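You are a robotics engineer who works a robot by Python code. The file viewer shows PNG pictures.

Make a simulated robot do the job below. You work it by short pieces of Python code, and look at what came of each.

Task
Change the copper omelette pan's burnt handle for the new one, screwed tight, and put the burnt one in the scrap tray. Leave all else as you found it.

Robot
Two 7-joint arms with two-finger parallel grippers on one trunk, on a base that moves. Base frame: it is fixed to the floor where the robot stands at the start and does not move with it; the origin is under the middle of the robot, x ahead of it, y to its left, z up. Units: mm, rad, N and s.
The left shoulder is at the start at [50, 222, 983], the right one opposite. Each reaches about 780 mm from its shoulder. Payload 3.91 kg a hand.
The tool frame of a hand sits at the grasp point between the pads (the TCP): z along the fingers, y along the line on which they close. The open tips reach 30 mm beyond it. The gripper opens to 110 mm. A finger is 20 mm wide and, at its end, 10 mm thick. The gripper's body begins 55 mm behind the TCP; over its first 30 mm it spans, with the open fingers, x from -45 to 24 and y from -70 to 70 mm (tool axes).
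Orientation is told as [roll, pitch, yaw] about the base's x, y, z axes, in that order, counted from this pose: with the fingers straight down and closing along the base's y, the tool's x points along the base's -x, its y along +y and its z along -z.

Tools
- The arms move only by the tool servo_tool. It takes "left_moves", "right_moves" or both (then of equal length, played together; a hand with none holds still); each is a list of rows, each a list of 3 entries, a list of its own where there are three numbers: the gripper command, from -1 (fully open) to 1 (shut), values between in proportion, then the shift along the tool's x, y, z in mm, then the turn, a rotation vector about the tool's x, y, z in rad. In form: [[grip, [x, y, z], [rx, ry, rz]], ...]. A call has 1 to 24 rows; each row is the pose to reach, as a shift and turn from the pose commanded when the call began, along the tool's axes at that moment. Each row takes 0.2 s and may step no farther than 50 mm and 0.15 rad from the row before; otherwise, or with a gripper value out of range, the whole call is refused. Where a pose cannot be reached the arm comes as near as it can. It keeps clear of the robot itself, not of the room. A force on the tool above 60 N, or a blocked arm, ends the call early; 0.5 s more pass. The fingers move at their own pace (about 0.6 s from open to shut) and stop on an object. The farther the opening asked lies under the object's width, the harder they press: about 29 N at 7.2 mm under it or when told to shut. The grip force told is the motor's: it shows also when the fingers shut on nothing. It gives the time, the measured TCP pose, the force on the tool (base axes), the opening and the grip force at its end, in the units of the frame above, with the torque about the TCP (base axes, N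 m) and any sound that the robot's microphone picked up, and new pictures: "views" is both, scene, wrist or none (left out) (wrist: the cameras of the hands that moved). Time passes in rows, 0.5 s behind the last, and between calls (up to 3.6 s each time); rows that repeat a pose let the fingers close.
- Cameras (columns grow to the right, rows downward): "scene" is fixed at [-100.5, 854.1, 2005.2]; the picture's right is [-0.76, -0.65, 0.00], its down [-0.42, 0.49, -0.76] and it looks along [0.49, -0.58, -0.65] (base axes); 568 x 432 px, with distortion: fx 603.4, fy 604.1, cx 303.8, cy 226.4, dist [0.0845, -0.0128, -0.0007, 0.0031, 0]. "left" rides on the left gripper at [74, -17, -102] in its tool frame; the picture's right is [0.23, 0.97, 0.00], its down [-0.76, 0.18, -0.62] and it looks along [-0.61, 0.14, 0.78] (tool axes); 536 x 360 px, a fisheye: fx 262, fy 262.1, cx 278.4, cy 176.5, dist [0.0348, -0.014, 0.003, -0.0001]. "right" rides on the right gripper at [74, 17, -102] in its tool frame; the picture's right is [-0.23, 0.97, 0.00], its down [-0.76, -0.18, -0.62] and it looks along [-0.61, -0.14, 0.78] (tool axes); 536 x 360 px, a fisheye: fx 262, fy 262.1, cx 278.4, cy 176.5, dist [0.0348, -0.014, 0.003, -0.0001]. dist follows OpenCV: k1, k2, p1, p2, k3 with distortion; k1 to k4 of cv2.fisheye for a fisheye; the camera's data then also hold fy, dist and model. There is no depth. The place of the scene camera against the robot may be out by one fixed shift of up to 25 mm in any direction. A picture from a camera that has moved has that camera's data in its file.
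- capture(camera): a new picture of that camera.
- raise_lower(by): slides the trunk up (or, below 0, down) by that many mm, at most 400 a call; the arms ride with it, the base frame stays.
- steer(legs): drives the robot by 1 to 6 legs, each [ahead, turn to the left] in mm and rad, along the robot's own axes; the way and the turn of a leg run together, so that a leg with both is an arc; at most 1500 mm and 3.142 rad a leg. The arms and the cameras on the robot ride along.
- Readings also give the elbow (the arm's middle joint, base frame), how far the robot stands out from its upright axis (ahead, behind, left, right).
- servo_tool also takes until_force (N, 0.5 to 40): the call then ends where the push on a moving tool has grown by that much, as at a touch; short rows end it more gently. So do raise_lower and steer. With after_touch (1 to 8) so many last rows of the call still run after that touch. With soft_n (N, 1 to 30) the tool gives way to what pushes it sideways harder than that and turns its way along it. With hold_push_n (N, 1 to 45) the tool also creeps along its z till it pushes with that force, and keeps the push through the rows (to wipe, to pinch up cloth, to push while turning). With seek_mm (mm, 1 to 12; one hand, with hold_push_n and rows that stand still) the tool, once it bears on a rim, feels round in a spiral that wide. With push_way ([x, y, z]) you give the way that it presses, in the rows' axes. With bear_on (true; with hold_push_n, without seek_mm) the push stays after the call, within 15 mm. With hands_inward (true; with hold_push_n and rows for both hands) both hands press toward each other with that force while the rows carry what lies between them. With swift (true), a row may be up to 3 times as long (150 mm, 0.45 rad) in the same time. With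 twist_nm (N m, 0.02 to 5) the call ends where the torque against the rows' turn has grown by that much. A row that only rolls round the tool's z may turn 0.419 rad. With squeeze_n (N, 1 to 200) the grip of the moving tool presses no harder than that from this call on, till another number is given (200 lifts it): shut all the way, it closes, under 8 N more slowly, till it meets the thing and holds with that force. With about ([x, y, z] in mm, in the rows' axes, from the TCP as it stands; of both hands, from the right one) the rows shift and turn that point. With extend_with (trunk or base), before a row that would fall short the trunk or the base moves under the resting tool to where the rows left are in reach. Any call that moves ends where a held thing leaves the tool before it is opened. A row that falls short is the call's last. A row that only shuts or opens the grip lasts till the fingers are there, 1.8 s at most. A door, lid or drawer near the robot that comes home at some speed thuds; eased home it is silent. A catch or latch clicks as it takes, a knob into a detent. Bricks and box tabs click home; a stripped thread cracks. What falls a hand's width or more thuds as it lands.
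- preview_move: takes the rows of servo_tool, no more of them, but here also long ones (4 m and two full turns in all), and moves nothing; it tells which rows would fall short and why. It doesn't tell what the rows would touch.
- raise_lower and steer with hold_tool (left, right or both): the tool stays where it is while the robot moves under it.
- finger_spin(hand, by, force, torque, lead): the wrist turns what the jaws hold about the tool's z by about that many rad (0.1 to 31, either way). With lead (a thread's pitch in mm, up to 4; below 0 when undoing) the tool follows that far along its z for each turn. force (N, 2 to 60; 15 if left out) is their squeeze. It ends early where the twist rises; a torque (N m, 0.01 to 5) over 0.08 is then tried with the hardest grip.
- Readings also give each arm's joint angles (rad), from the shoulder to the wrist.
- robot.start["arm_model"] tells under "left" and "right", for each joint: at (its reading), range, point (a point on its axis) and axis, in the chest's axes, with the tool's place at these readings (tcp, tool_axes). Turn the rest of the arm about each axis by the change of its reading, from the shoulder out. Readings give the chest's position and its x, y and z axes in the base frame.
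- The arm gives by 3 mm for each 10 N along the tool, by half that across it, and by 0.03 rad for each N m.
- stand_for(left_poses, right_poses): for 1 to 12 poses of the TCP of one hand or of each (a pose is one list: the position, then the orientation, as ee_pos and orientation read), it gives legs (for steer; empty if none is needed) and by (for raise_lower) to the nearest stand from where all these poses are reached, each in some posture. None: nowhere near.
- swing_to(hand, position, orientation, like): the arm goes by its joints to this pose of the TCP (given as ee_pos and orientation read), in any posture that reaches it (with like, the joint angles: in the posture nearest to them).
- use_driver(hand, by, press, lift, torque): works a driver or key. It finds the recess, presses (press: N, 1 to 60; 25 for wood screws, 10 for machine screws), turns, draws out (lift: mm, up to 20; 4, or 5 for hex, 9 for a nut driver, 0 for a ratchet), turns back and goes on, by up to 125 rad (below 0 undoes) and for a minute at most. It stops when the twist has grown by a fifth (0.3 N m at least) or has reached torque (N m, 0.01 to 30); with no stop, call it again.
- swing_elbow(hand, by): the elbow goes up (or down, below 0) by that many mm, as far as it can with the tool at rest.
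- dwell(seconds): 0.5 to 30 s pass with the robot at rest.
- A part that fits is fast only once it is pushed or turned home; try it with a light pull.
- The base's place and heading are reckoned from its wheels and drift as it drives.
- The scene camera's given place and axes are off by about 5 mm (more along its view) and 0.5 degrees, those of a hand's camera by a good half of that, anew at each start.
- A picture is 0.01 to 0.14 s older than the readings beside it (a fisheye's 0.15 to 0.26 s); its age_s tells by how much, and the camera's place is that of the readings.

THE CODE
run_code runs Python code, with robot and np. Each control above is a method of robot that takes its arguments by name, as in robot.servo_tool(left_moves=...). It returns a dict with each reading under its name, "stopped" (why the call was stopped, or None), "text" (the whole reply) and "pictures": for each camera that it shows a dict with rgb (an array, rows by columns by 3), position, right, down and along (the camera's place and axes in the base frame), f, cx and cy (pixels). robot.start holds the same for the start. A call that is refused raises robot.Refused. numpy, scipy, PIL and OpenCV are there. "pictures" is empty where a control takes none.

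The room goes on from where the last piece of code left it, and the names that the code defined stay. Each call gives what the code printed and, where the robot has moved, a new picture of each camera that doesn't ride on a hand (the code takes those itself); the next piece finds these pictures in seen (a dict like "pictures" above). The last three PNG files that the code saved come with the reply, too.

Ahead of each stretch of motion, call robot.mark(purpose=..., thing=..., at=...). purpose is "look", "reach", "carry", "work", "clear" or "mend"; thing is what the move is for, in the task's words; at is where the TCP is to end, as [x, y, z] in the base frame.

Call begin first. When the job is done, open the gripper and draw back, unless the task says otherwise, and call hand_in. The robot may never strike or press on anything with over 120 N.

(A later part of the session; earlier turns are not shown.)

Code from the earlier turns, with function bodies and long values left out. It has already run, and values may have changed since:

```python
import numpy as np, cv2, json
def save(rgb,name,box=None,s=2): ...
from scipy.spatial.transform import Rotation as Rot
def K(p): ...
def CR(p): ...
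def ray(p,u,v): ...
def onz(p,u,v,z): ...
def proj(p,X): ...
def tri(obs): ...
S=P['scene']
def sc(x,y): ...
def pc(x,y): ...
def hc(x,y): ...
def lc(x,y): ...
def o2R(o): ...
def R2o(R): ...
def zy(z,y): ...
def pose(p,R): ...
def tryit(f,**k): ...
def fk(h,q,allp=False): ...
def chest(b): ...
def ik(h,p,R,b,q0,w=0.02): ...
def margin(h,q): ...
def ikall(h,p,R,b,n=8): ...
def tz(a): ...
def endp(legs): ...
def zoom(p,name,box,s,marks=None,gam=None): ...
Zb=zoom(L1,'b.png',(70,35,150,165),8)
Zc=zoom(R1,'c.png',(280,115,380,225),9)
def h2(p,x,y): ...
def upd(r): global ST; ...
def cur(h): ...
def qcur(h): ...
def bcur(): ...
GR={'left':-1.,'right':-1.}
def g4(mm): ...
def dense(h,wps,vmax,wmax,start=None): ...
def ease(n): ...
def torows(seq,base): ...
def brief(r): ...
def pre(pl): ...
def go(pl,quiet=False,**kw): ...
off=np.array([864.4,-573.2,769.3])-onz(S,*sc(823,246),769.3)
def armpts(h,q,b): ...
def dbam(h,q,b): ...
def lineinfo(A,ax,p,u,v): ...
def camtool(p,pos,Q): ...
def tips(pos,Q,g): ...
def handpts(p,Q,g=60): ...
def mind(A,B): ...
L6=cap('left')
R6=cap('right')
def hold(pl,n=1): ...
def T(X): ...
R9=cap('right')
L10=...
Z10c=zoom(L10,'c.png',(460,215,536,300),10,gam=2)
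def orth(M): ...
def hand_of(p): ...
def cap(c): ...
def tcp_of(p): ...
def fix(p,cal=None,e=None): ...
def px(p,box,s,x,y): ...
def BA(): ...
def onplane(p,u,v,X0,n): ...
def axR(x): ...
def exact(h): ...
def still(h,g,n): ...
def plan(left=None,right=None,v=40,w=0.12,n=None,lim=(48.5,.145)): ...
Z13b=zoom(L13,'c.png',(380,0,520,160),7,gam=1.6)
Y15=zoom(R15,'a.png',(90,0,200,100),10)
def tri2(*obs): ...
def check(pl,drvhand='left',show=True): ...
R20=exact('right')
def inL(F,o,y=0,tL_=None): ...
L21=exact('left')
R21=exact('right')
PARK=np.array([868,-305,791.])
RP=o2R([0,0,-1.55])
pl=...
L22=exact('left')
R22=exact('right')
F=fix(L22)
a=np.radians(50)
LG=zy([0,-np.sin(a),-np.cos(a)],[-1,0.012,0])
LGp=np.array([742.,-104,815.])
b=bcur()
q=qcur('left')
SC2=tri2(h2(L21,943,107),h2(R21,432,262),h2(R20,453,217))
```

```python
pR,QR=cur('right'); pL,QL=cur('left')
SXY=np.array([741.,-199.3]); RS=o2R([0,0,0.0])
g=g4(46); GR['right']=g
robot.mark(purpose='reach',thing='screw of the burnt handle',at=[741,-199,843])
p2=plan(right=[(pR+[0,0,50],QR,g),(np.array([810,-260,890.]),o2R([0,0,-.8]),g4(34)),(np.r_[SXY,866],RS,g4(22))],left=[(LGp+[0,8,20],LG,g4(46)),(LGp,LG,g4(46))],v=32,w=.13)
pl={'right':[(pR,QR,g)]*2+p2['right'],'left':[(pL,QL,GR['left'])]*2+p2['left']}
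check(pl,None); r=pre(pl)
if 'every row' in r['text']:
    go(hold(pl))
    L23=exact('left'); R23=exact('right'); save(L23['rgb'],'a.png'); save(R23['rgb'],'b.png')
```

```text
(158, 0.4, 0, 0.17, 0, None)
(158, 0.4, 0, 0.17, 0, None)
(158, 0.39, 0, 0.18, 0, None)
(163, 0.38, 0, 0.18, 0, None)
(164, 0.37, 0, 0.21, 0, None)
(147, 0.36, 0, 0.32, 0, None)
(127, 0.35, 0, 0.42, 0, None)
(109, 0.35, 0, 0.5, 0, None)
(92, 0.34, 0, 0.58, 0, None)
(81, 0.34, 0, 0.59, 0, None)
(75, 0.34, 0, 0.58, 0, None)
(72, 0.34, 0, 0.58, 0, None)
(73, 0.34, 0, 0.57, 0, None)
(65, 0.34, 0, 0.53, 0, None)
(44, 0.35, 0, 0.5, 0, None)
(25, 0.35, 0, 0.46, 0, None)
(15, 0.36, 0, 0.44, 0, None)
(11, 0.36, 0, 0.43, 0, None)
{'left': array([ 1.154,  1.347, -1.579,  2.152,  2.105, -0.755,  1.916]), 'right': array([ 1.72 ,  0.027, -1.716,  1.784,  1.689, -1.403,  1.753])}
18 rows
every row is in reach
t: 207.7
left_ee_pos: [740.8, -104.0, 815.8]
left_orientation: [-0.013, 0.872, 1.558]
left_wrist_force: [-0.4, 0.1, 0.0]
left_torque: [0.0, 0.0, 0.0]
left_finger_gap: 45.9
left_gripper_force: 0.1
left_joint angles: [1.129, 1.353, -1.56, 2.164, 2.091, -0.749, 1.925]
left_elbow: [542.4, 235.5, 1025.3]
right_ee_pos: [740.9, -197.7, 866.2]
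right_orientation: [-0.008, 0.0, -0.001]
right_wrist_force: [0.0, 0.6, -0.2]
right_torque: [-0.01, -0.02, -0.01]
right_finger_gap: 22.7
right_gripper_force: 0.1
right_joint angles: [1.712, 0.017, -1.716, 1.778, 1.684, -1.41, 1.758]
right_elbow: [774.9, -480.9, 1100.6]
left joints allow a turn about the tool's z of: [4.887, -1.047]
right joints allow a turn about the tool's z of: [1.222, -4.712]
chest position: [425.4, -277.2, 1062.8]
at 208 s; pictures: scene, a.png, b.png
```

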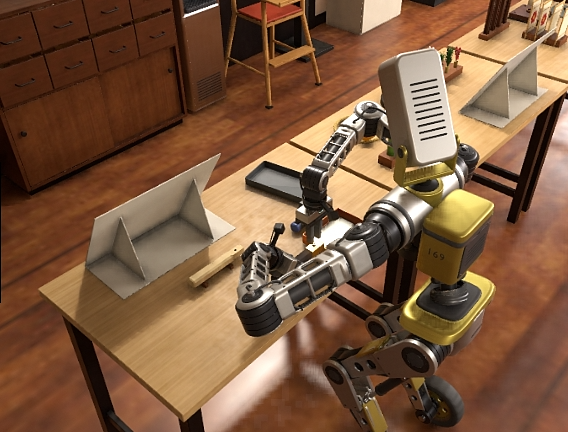

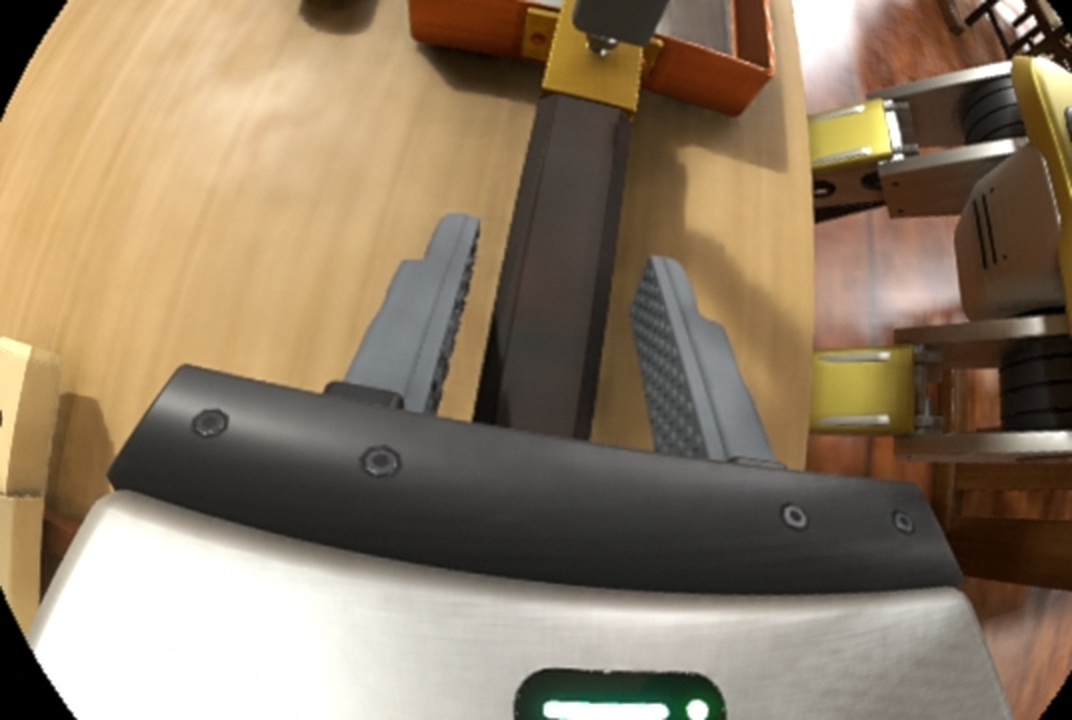

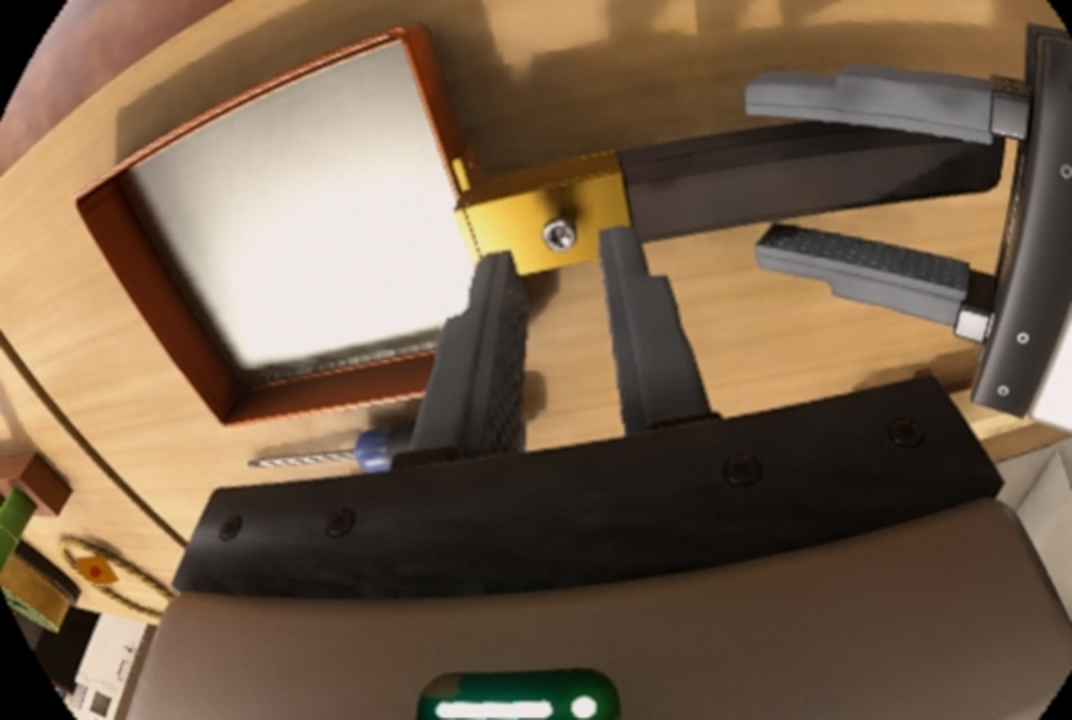

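```python
Y23=zoom(R23,'a.png',(215,60,335,150),10); Z23=zoom(L23,'b.png',(255,0,345,75),12)
```

```text
at 208 s; pictures: a.png, b.png
```

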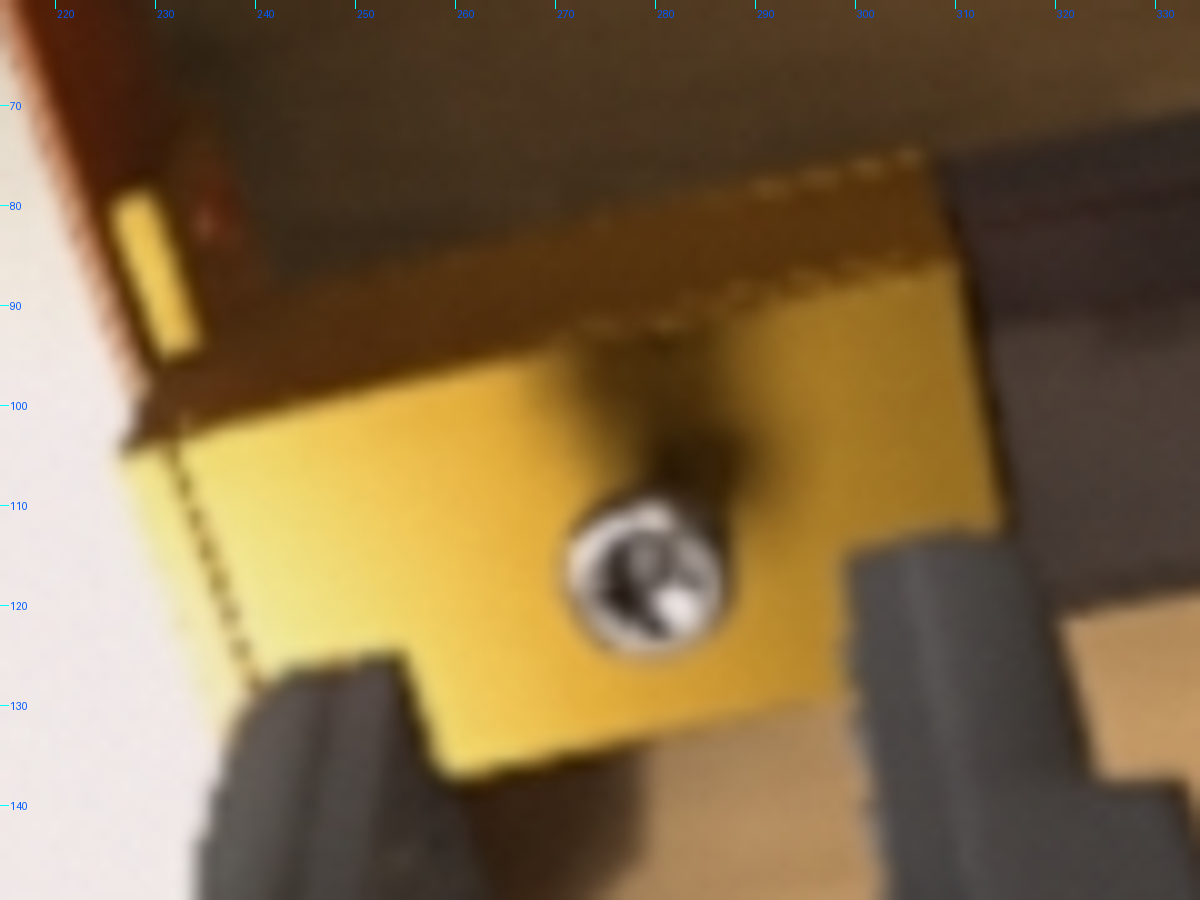

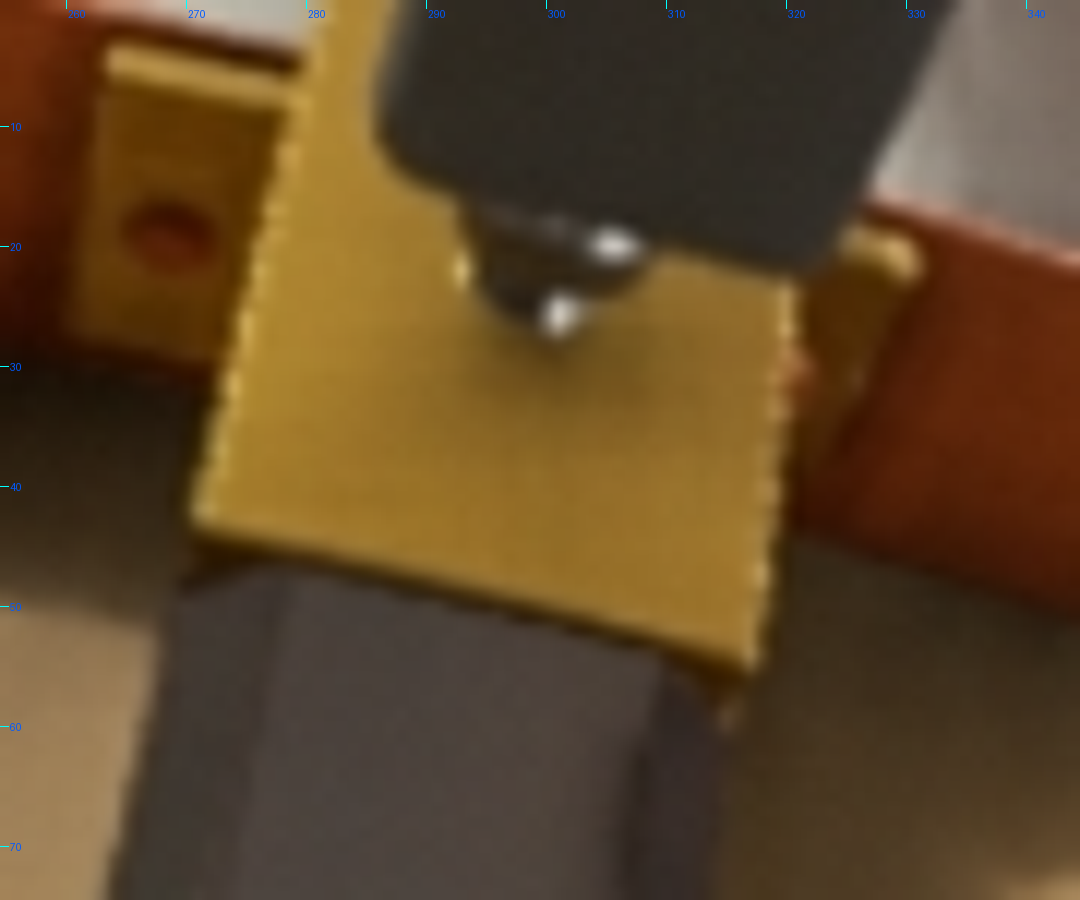

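```python
print('s1',tri2(Y23(960,264),Z23(760,668)), tri2(Y23(960,264),Z23(760,668),Y15(460,288)))
print('s2',tri2(Z23(190,522),Y15(772,130)))
for z in (809,811):
    print(z,'R',[onz(fix(R23),*Y23(*q)[1:],z) for q in [(960,264),(122,455),(450,778),(820,700)]],'L',[onz(fix(L23),*Z23(*q)[1:],z) for q in [(760,668),(190,522),(795,285),(305,40)]])
    print('  head',onz(fix(R23),*Y23(647,578)[1:],z+6.5),'bottom corner',onplane(fix(R23),*Y23(925,150)[1:],onz(fix(R23),*Y23(960,264)[1:],z),np.array([1.,0,0])))
print(tcp_of(R23),tcp_of(L23))
```

```text
s1 (array([ 727.106, -175.921,  808.89 ]), [1.02, 1.02]) (array([ 727.007, -175.612,  809.686]), [1.06, 1.12, 0.33])
s2 (array([ 755.877, -175.954,  811.205]), [1.07, 1.07])
809 R [array([ 726.151, -175.38 ,  809.   ]), array([ 726.251, -230.335,  809.   ]), array([ 755.008, -216.116,  809.   ]), array([ 754.834, -190.044,  809.   ])] L [array([ 727.882, -176.617,  809.   ]), array([ 756.861, -177.308,  809.   ]), array([ 727.998, -204.635,  809.   ]), array([ 756.628, -214.793,  809.   ])]
  head [ 740.167 -198.633  815.5  ] bottom corner [ 726.151 -175.254  784.272]
811 R [array([ 725.422, -175.462,  811.   ]), array([ 725.521, -229.716,  811.   ]), array([ 753.911, -215.678,  811.   ]), array([ 753.739, -189.938,  811.   ])] L [array([ 728.364, -174.926,  811.   ]), array([ 756.87 , -175.606,  811.   ]), array([ 728.478, -202.487,  811.   ]), array([ 756.641, -212.479,  811.   ])]
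  head [ 739.22  -198.409  817.5  ] bottom corner [ 725.422 -175.337  786.588]
(array([ 741.129, -197.911,  865.57 ]), array([[-1.   , -0.   , -0.001],
       [-0.   ,  1.   , -0.007],
       [ 0.001, -0.007, -1.   ]])) (array([ 741.789, -104.67 ,  814.628]), array([[-0.006, -1.   ,  0.004],
       [-0.643,  0.001, -0.766],
       [ 0.766, -0.007, -0.643]]))
at 208 s; pictures: none, as the robot has not moved
```

```python
LG=zy([0,-np.sin(a),-np.cos(a)],[-1,0.013,0]); LG=zy(LG[:,2]-np.array([-1,.013,0])*(LG[:,2]@np.array([-1,.013,0])),[-1,0.013,0])
SXY=np.array([740.5,-198.8])
pl=plan(right=[(np.r_[SXY,847],RS,g4(22))],n=5)
LGp=np.array([742.2,-104.5,814.5])
pl['left']=[(LGp,LG,g4(36)),(LGp,LG,g4(30))]+[(LGp,LG,1)]*3
r=go(pl,quiet=True); print(r['left_finger_gap'],r['left_wrist_force'],r['left_torque'])
exact('right'); pR,QR=cur('right')
g=g4(22)
rows=[[g,[0,0,z],[0,0,0]] for z in (2.5,4.5,6,7.5,9,10.5)]+[[g,[0,0,9.3],[0,0,0]]]
r=upd(robot.servo_tool(right_moves=rows,until_force=2.5,after_touch=1)); brief(r)
L24=exact('left'); R24=exact('right'); Y24=zoom(R24,'a.png',(215,80,345,180),9); Z24=zoom(L24,'b.png',(255,0,345,75),12); print(cur('right')[0])
```

```text
28.8 [-0.1, -0.7, -0.4] [0.0, 0.02, 0.02]
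t: 210.9
left_ee_pos: [741.5, -105.5, 815.5]
left_orientation: [0.004, 0.871, 1.558]
left_wrist_force: [0.2, -0.2, 0.0]
left_torque: [0.01, 0.02, 0.02]
left_finger_gap: 28.8
left_gripper_force: 29.4
left_joint angles: [1.131, 1.342, -1.557, 2.15, 2.101, -0.77, 1.918]
left_elbow: [546.9, 232.0, 1023.1]
right_ee_pos: [739.3, -199.0, 840.5]
right_orientation: [-0.002, -0.008, -0.001]
right_wrist_force: [0.7, 0.9, 1.1]
right_torque: [0.02, -0.03, -0.02]
right_finger_gap: 22.7
right_gripper_force: 0.1
right_joint angles: [1.672, 0.017, -1.758, 1.787, 1.625, -1.372, 1.773]
right_elbow: [776.1, -482.0, 1091.0]
right joints allow a turn about the tool's z of: [1.222, -4.712]
a touch in row 5; it went on from row 7
chest position: [425.4, -277.3, 1062.8]
[ 740.792 -198.642  841.86 ]
at 211 s; pictures: scene, a.png, b.png
```

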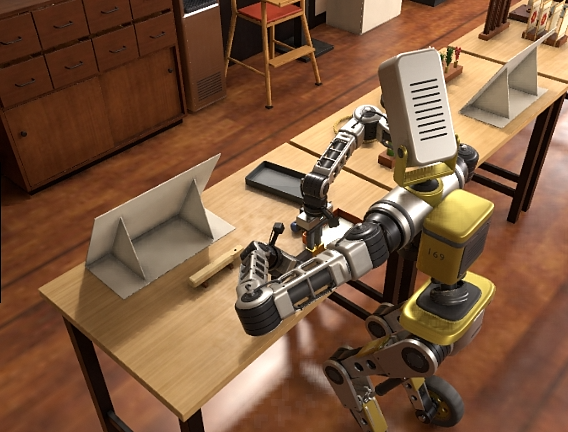

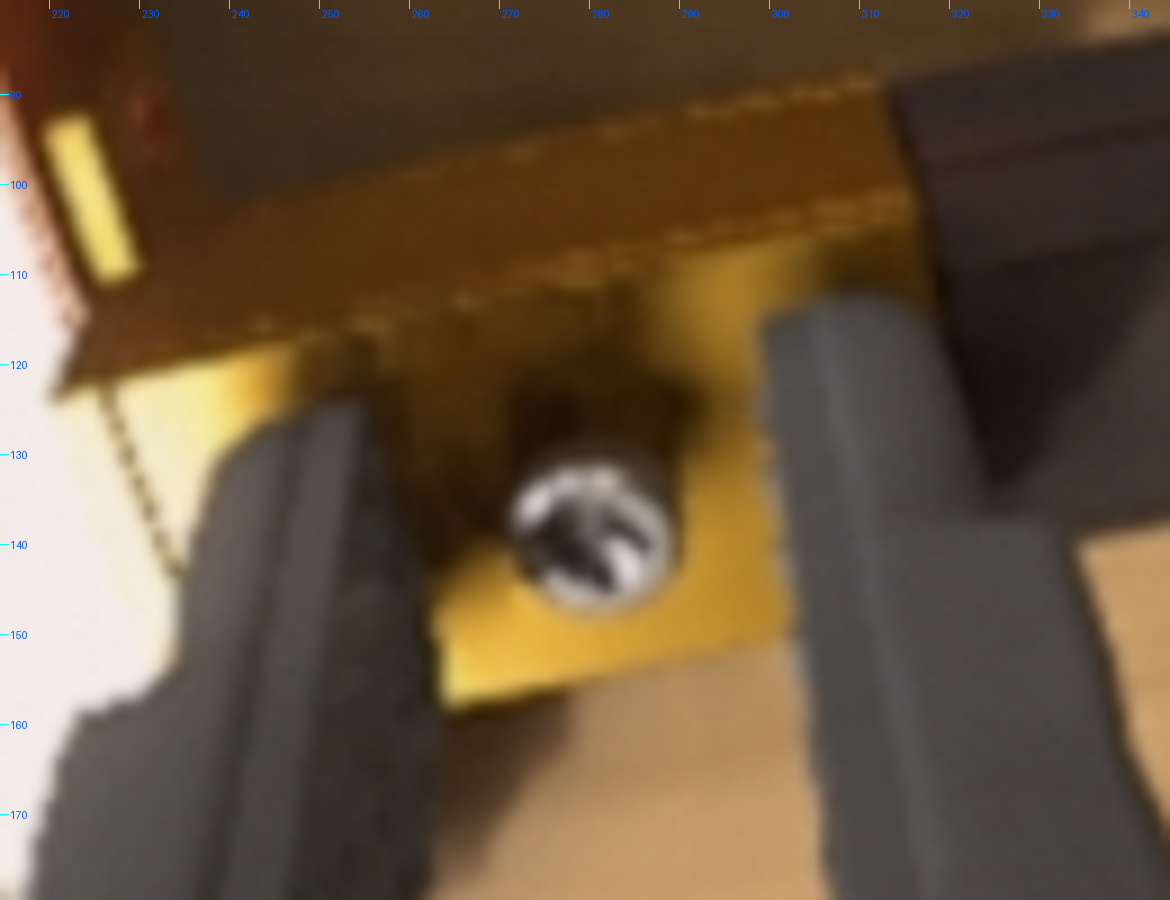

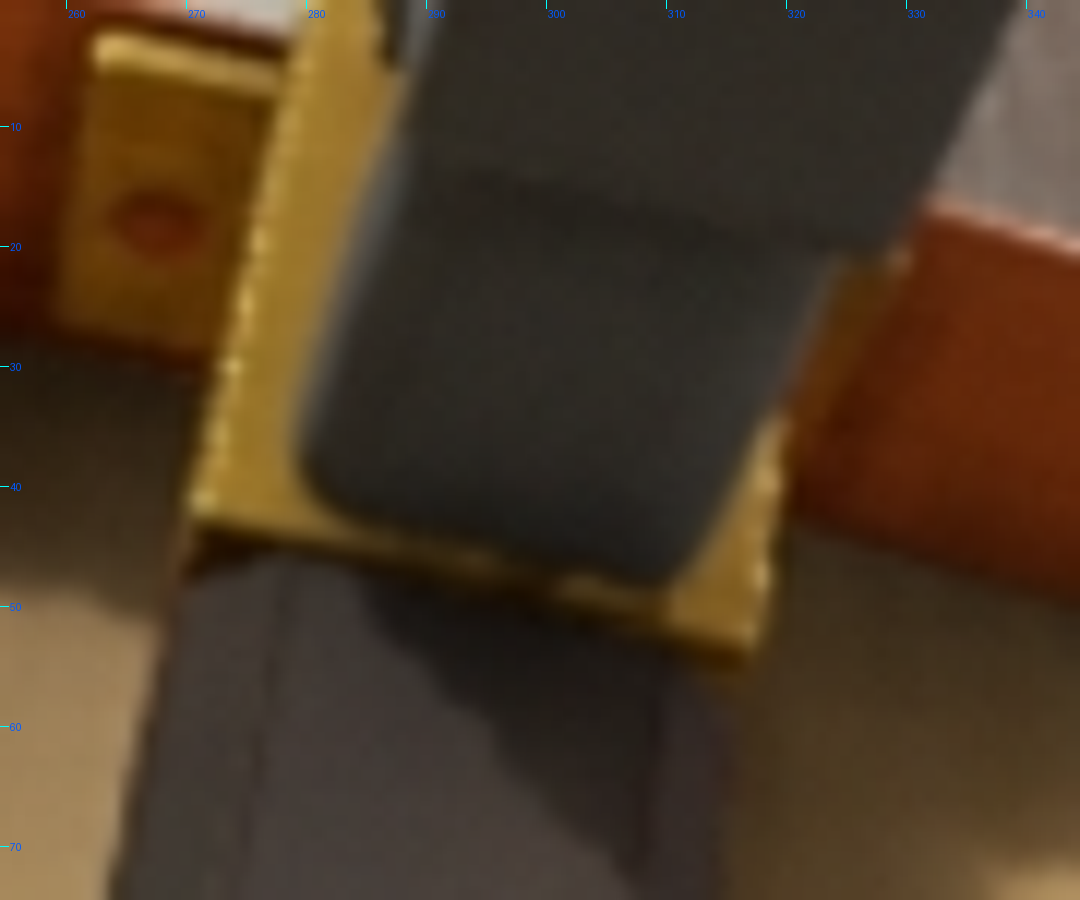

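```python
robot.mark(purpose='work',thing='screw of the burnt handle',at=[741,-199,885])
r=upd(robot.servo_tool(right_moves=[[g4(12),[0,0,0],[0,0,0]]]+still('right',1,3))); GR['right']=1
print(r['right_finger_gap'],r['right_wrist_force'],r['left_wrist_force'])
R25=exact('right'); L25=exact('left'); SGRIP=tcp_of(R25); HGRIP=tcp_of(L25)
assert 5<r['right_finger_gap']<12
r=upd(robot.servo_tool(right_moves=[[1,[0,0,-z],[0,0,0]] for z in (1.5,4,8,13,18,23,28,33,38,42,44,44)],until_force=8)); brief(r)
L26=exact('left'); R26=exact('right'); Y26=zoom(R26,'a.png',(215,60,345,170),9); Z26=zoom(L26,'b.png',(255,0,345,75),12); print(cur('right')[0])
```

```text
9.8 [0.7, -1.6, -0.1] [-0.4, 0.4, -0.4]
t: 214.9
left_ee_pos: [741.5, -105.5, 815.5]
left_orientation: [0.004, 0.871, 1.558]
left_wrist_force: [-0.3, 0.2, 0.0]
left_torque: [0.03, 0.04, 0.03]
left_finger_gap: 28.8
left_gripper_force: 29.0
left_joint angles: [1.131, 1.342, -1.557, 2.15, 2.101, -0.77, 1.918]
left_elbow: [546.9, 232.0, 1023.1]
right_ee_pos: [740.0, -198.5, 887.3]
right_orientation: [0.005, -0.002, -0.001]
right_wrist_force: [0.4, -0.8, 0.1]
right_torque: [-0.01, -0.02, -0.01]
right_finger_gap: 9.8
right_gripper_force: 29.5
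right_joint angles: [1.735, 0.037, -1.665, 1.792, 1.71, -1.443, 1.759]
right_elbow: [772.0, -481.9, 1109.5]
right joints allow a turn about the tool's z of: [1.222, -4.712]
chest position: [425.4, -277.3, 1062.8]
[ 740.601 -199.305  886.835]
at 215 s; pictures: scene, a.png, b.png
```

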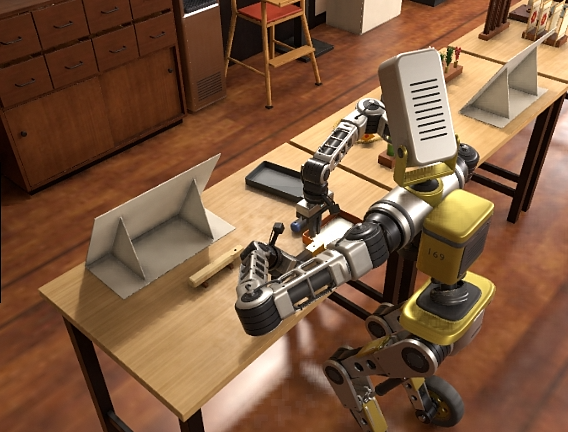

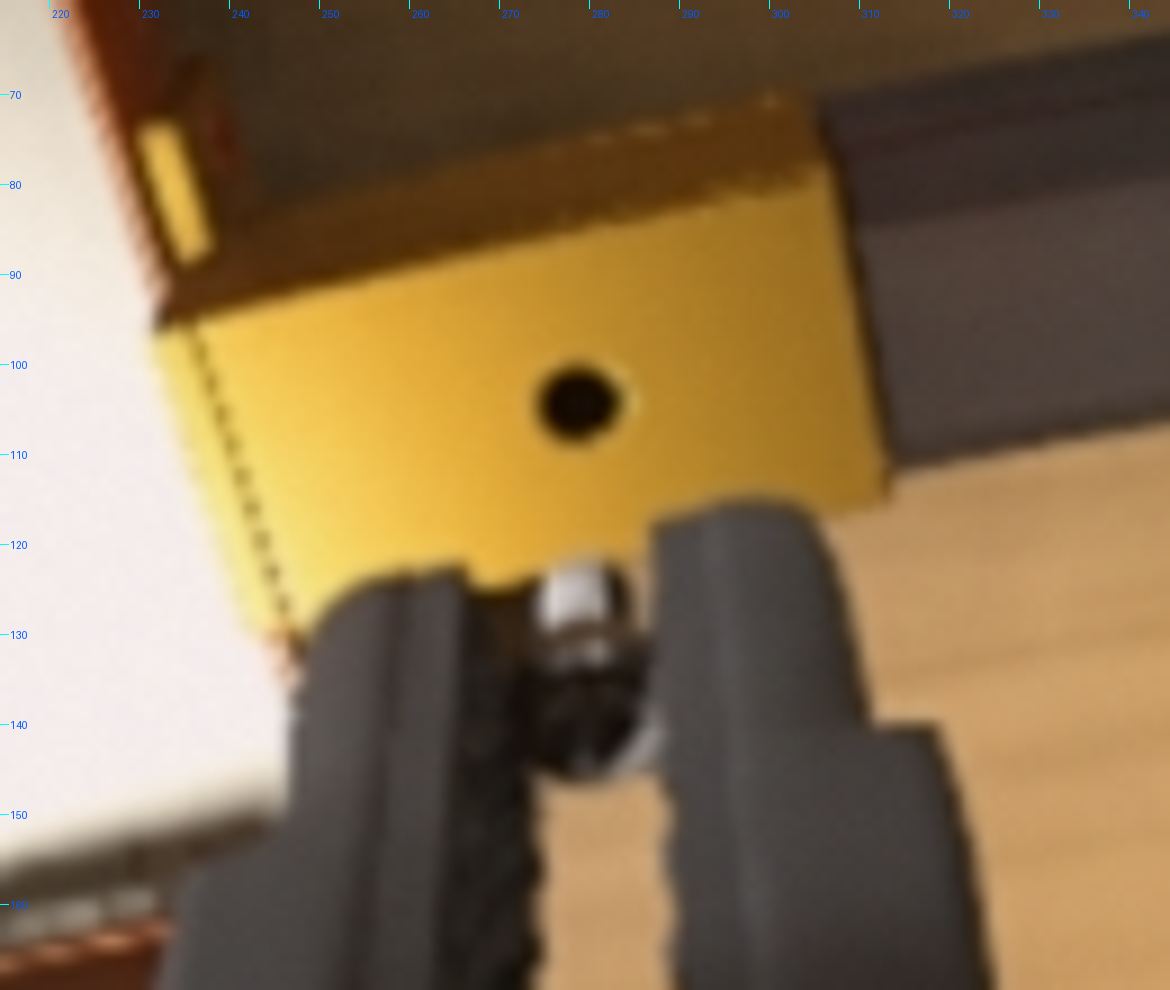

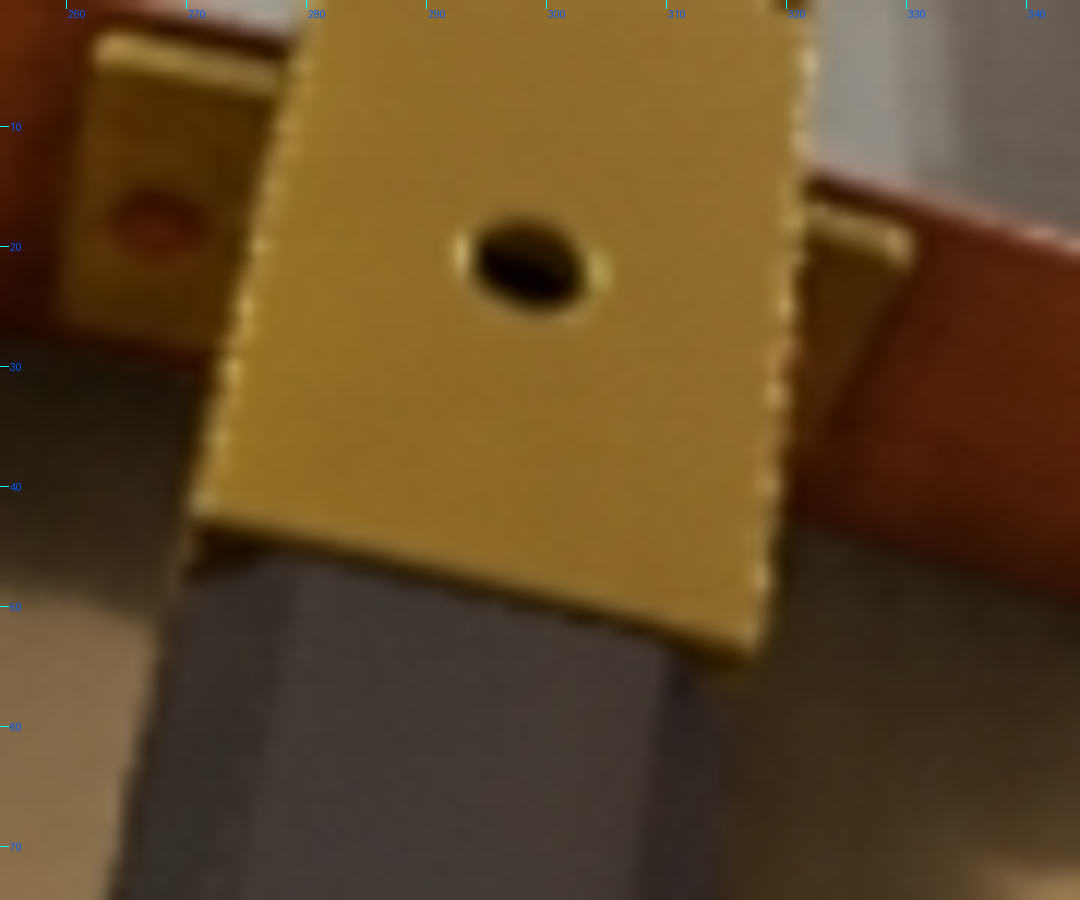

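```python
tR,QR=tcp_of(R26); F=fix(R26)
print('screw tip',QR.T@(onplane(F,*Y26(580,560)[1:],tR+QR[:,0]*2.3,QR[:,0])-tR),'head',QR.T@(onplane(F,*Y26(586,712)[1:],tR,QR[:,0])-tR))
HOLE=tri2(Y26(579,403),Z26(530,267)); print('hole',HOLE,onz(F,*Y26(579,403)[1:],810.5))
robot.mark(purpose='work',thing='copper omelette pan (hold it down)',at=[741,-237,841])
PB=np.array([741,-237.,844])
go(plan(right=[(PB+[0,6,22],RS),(PB,RS)],v=16),quiet=True)
r=upd(robot.servo_tool(right_moves=still('right',1,6),hold_push_n=14,bear_on=True)); brief(r)
L27=exact('left'); R27=exact('right'); save(L27['rgb'],'a.png'); save(R27['rgb'],'b.png')
```

```text
screw tip [ 2.3   -0.258 41.172] head [ 0.    -0.516 25.035]
hole (array([ 741.851, -199.761,  809.798]), [0.29, 0.29]) [ 741.835 -199.846  810.5  ]
t: 217.9
left_ee_pos: [741.3, -105.7, 815.4]
left_orientation: [0.002, 0.871, 1.559]
left_wrist_force: [0.6, 0.4, 0.1]
left_mean force: [1.0, 0.13, 0.12]
left_torque: [0.01, -0.02, 0.09]
left_finger_gap: 28.8
left_gripper_force: 29.2
left_joint angles: [1.131, 1.344, -1.557, 2.15, 2.1, -0.766, 1.92]
left_elbow: [546.9, 232.0, 1023.1]
right_ee_pos: [740.8, -237.6, 841.7]
right_orientation: [-0.003, -0.002, -0.002]
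right_wrist_force: [-0.3, -1.5, 13.1]
right_mean force: [-0.45, -2.74, 12.38]
right_still pressing with: 14
right_torque: [0.05, 0.11, 0.01]
right_finger_gap: 9.8
right_gripper_force: 29.0
right_joint angles: [1.66, 0.148, -1.754, 1.908, 1.597, -1.382, 1.766]
right_elbow: [775.3, -518.0, 1085.4]
right joints allow a turn about the tool's z of: [1.222, -4.712]
chest position: [424.9, -277.5, 1062.8]
at 218 s; pictures: scene, a.png, b.png
```

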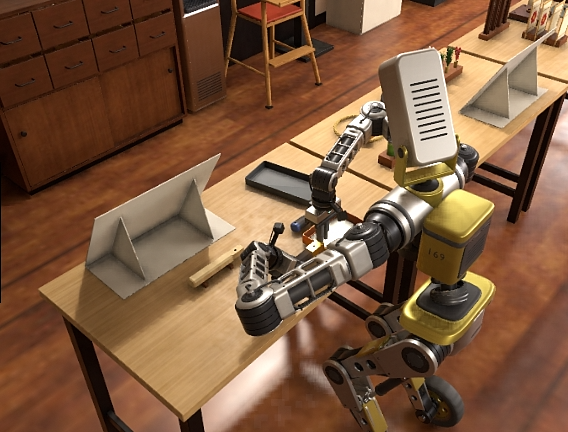

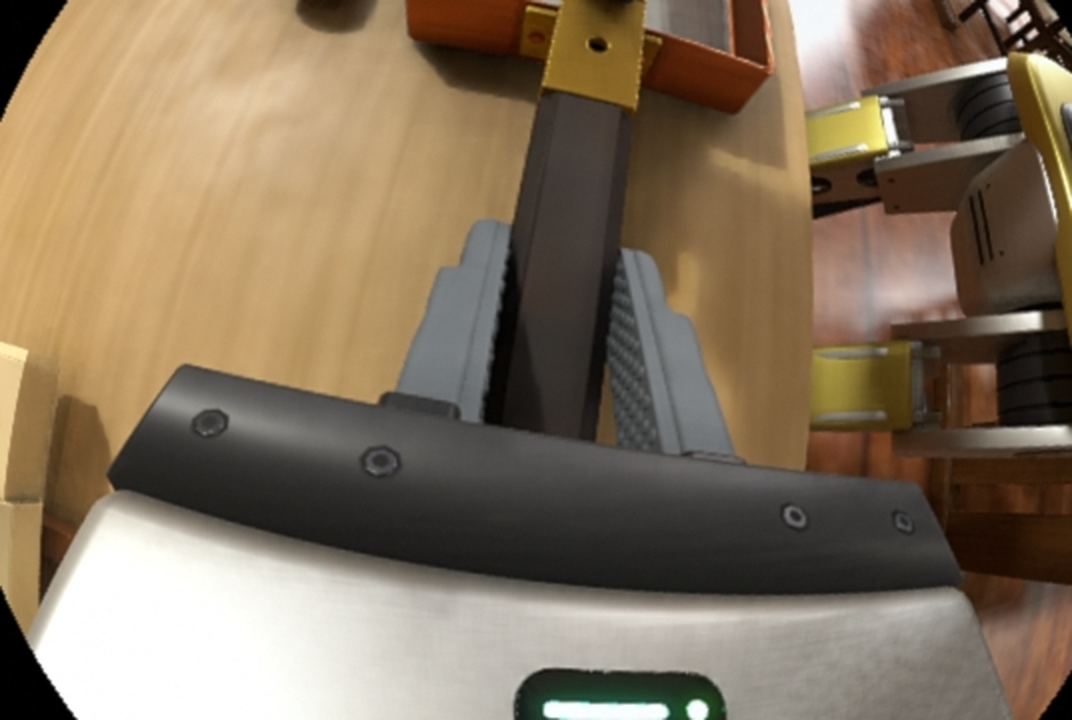

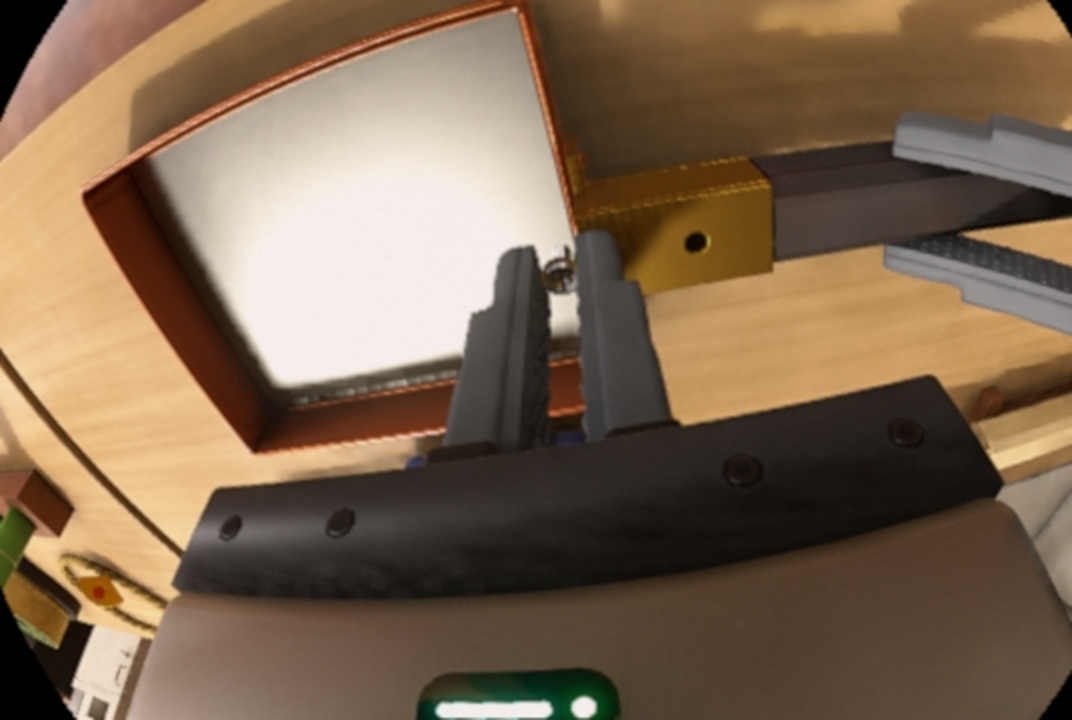

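```python
HGRIP=tcp_of(L27); AX=np.array([0.014,1,0]); AX/=np.linalg.norm(AX)
def rel(h,vs,g=None,rot=None):
    Q=cur(h)[1]; return [[float(GR[h] if g is None else g),[float(x) for x in Q.T@np.array(v,float)],[0,0,0]] for v in vs]
robot.mark(purpose='work',thing='burnt handle',at=[742,-42,815])
r=upd(robot.servo_tool(left_moves=rel('left',[AX*s for s in (1.5,3.5,6,8)]),until_force=14)); brief(r)
L28=exact('left'); R28=exact('right'); zoom(R28,'b.png',(260,50,460,170),6)
```

```text
t: 219.2
left_ee_pos: [741.3, -96.6, 814.1]
left_orientation: [-0.001, 0.869, 1.557]
left_wrist_force: [0.9, 0.2, 0.1]
left_torque: [0.02, -0.04, 0.09]
left_finger_gap: 28.8
left_gripper_force: 28.7
left_joint angles: [1.126, 1.361, -1.55, 2.14, 2.124, -0.784, 1.885]
left_elbow: [542.3, 231.0, 1026.4]
right_ee_pos: [740.8, -237.7, 841.7]
right_orientation: [-0.003, -0.002, -0.002]
right_wrist_force: [-0.5, -3.1, 15.8]
right_still pressing with: 14
right_torque: [0.0, 0.11, 0.01]
right_finger_gap: 9.8
right_gripper_force: 28.8
right_joint angles: [1.658, 0.148, -1.754, 1.908, 1.597, -1.382, 1.766]
right_elbow: [776.4, -517.4, 1085.3]
left joints allow a turn about the tool's z of: [4.887, -1.047]
chest position: [424.9, -277.6, 1062.9]
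at 219 s; pictures: scene, b.png
```

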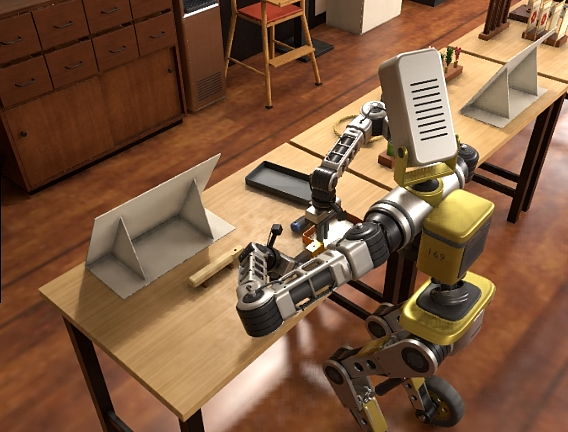

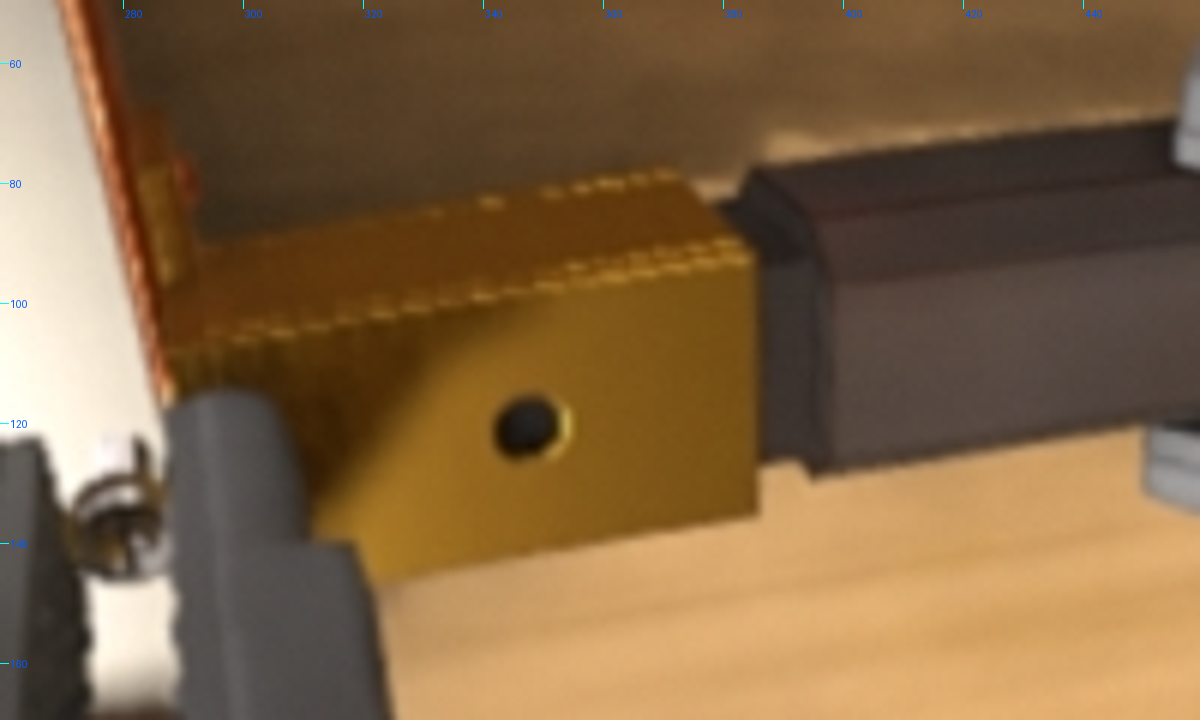

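```python
r=upd(robot.servo_tool(left_moves=rel('left',[AX*s for s in (4,10,16,22,28,34,40,46,51,55,55)]),until_force=10)); brief(r)
L29=exact('left'); R29=exact('right'); Y29=zoom(R29,'b.png',(300,50,500,170),6,gam=.8); Z29=zoom(L29,'a.png',(240,0,360,110),9,gam=.8)
```

```text
t: 221.1
left_ee_pos: [741.0, -76.0, 815.3]
left_orientation: [0.0, 0.871, 1.557]
left_wrist_force: [-0.7, 0.8, 0.0]
left_torque: [0.0, 0.02, -0.04]
left_finger_gap: 28.8
left_gripper_force: 28.8
left_joint angles: [1.108, 1.408, -1.529, 2.11, 2.185, -0.831, 1.798]
left_elbow: [529.3, 237.0, 1033.3]
right_ee_pos: [741.2, -234.7, 841.5]
right_orientation: [0.008, 0.0, -0.003]
right_wrist_force: [-0.6, 3.3, 13.6]
right_still pressing with: 14
right_torque: [0.24, 0.07, 0.0]
right_finger_gap: 9.8
right_gripper_force: 29.3
right_joint angles: [1.656, 0.147, -1.752, 1.908, 1.593, -1.374, 1.768]
right_elbow: [772.9, -519.3, 1086.0]
left joints allow a turn about the tool's z of: [4.887, -1.222]
chest position: [426.1, -277.3, 1062.7]
stopped in row 6 (left hand): the force on the tool changed by as much as was asked; the commanded pose now lies on the row's line, as far along as the tool got
at 221 s; pictures: scene, b.png, a.png
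```

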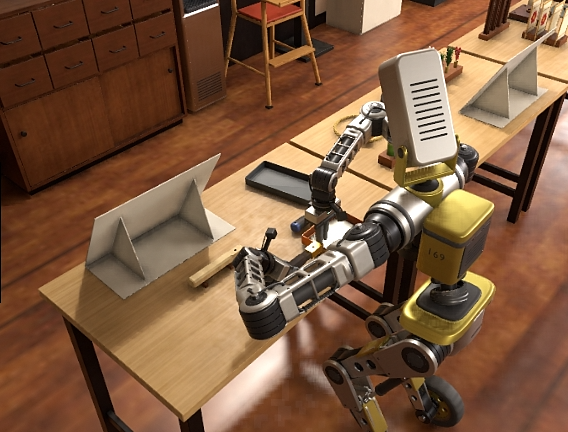

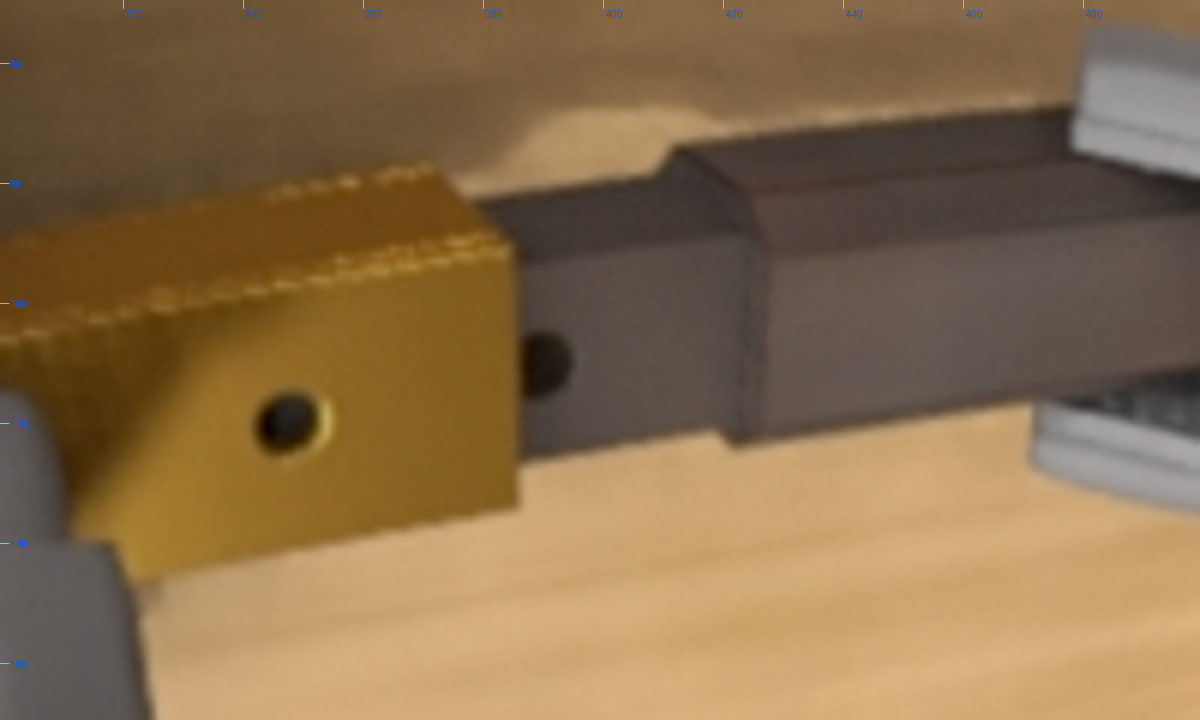

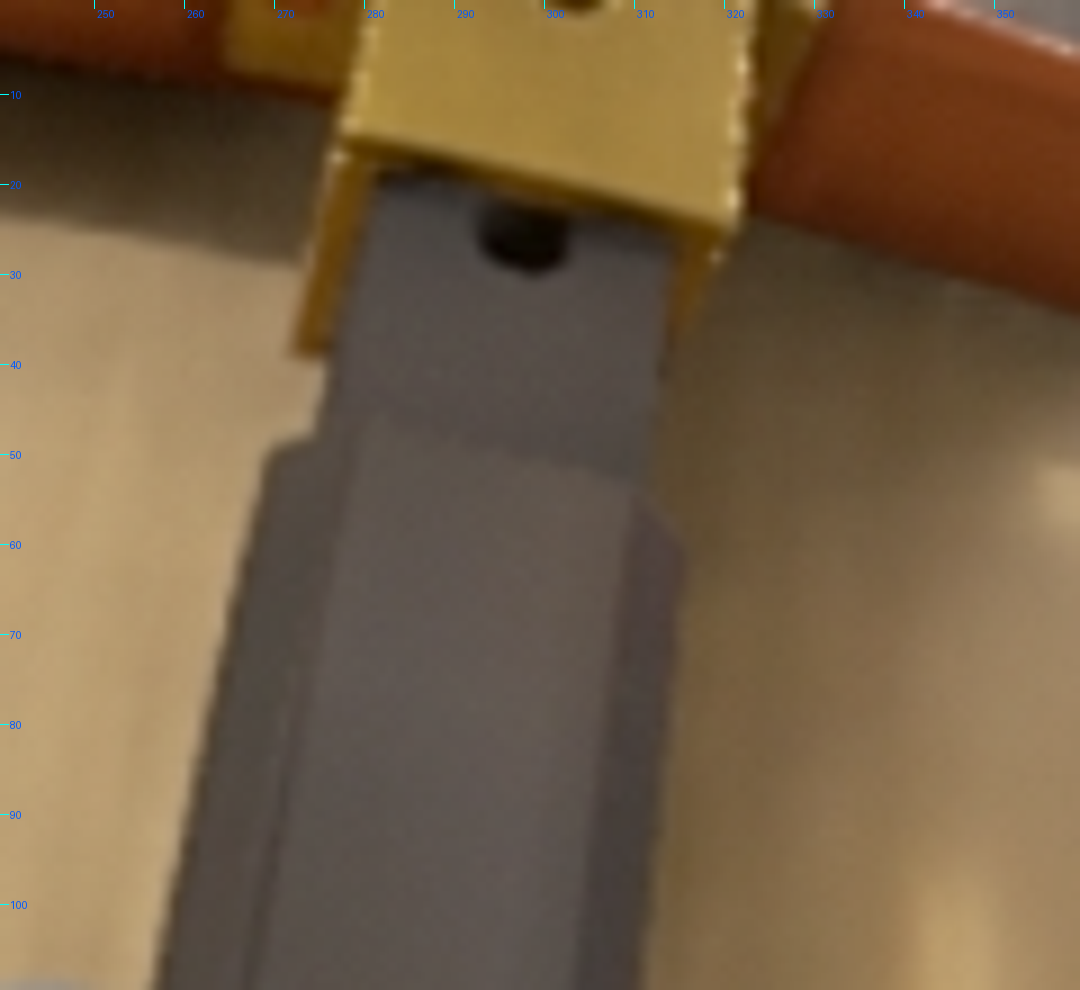

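```python
r=upd(robot.servo_tool(left_moves=rel('left',[AX*s for s in (2,5,9,13,17,21,25,29,33,36,36)]),until_force=10,soft_n=2)); brief(r)
L30=exact('left'); R30=exact('right'); Y30=zoom(R30,'b.png',(300,50,500,170),6,gam=.8); Z30=zoom(L30,'a.png',(240,0,360,110),9,gam=.8)
```

```text
t: 222.2
left_ee_pos: [740.8, -75.6, 815.3]
left_orientation: [-0.001, 0.868, 1.554]
left_wrist_force: [0.8, 0.3, 0.6]
left_torque: [0.03, -0.02, 0.04]
left_finger_gap: 28.8
left_gripper_force: 28.7
left_joint angles: [1.105, 1.41, -1.525, 2.11, 2.185, -0.833, 1.796]
left_elbow: [529.3, 237.0, 1033.3]
right_ee_pos: [741.2, -234.7, 841.5]
right_orientation: [0.01, 0.0, -0.003]
right_wrist_force: [-0.7, 3.3, 15.6]
right_still pressing with: 14
right_torque: [0.23, 0.1, -0.04]
right_finger_gap: 9.8
right_gripper_force: 28.8
right_joint angles: [1.656, 0.147, -1.752, 1.908, 1.592, -1.374, 1.768]
right_elbow: [772.9, -519.3, 1086.0]
left joints allow a turn about the tool's z of: [4.887, -1.222]
chest position: [426.0, -277.4, 1062.7]
stopped in row 3 (left hand): the force on the tool changed by as much as was asked; the commanded pose now lies on the row's line, as far along as the tool got
at 222 s; pictures: scene, b.png, a.png
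```

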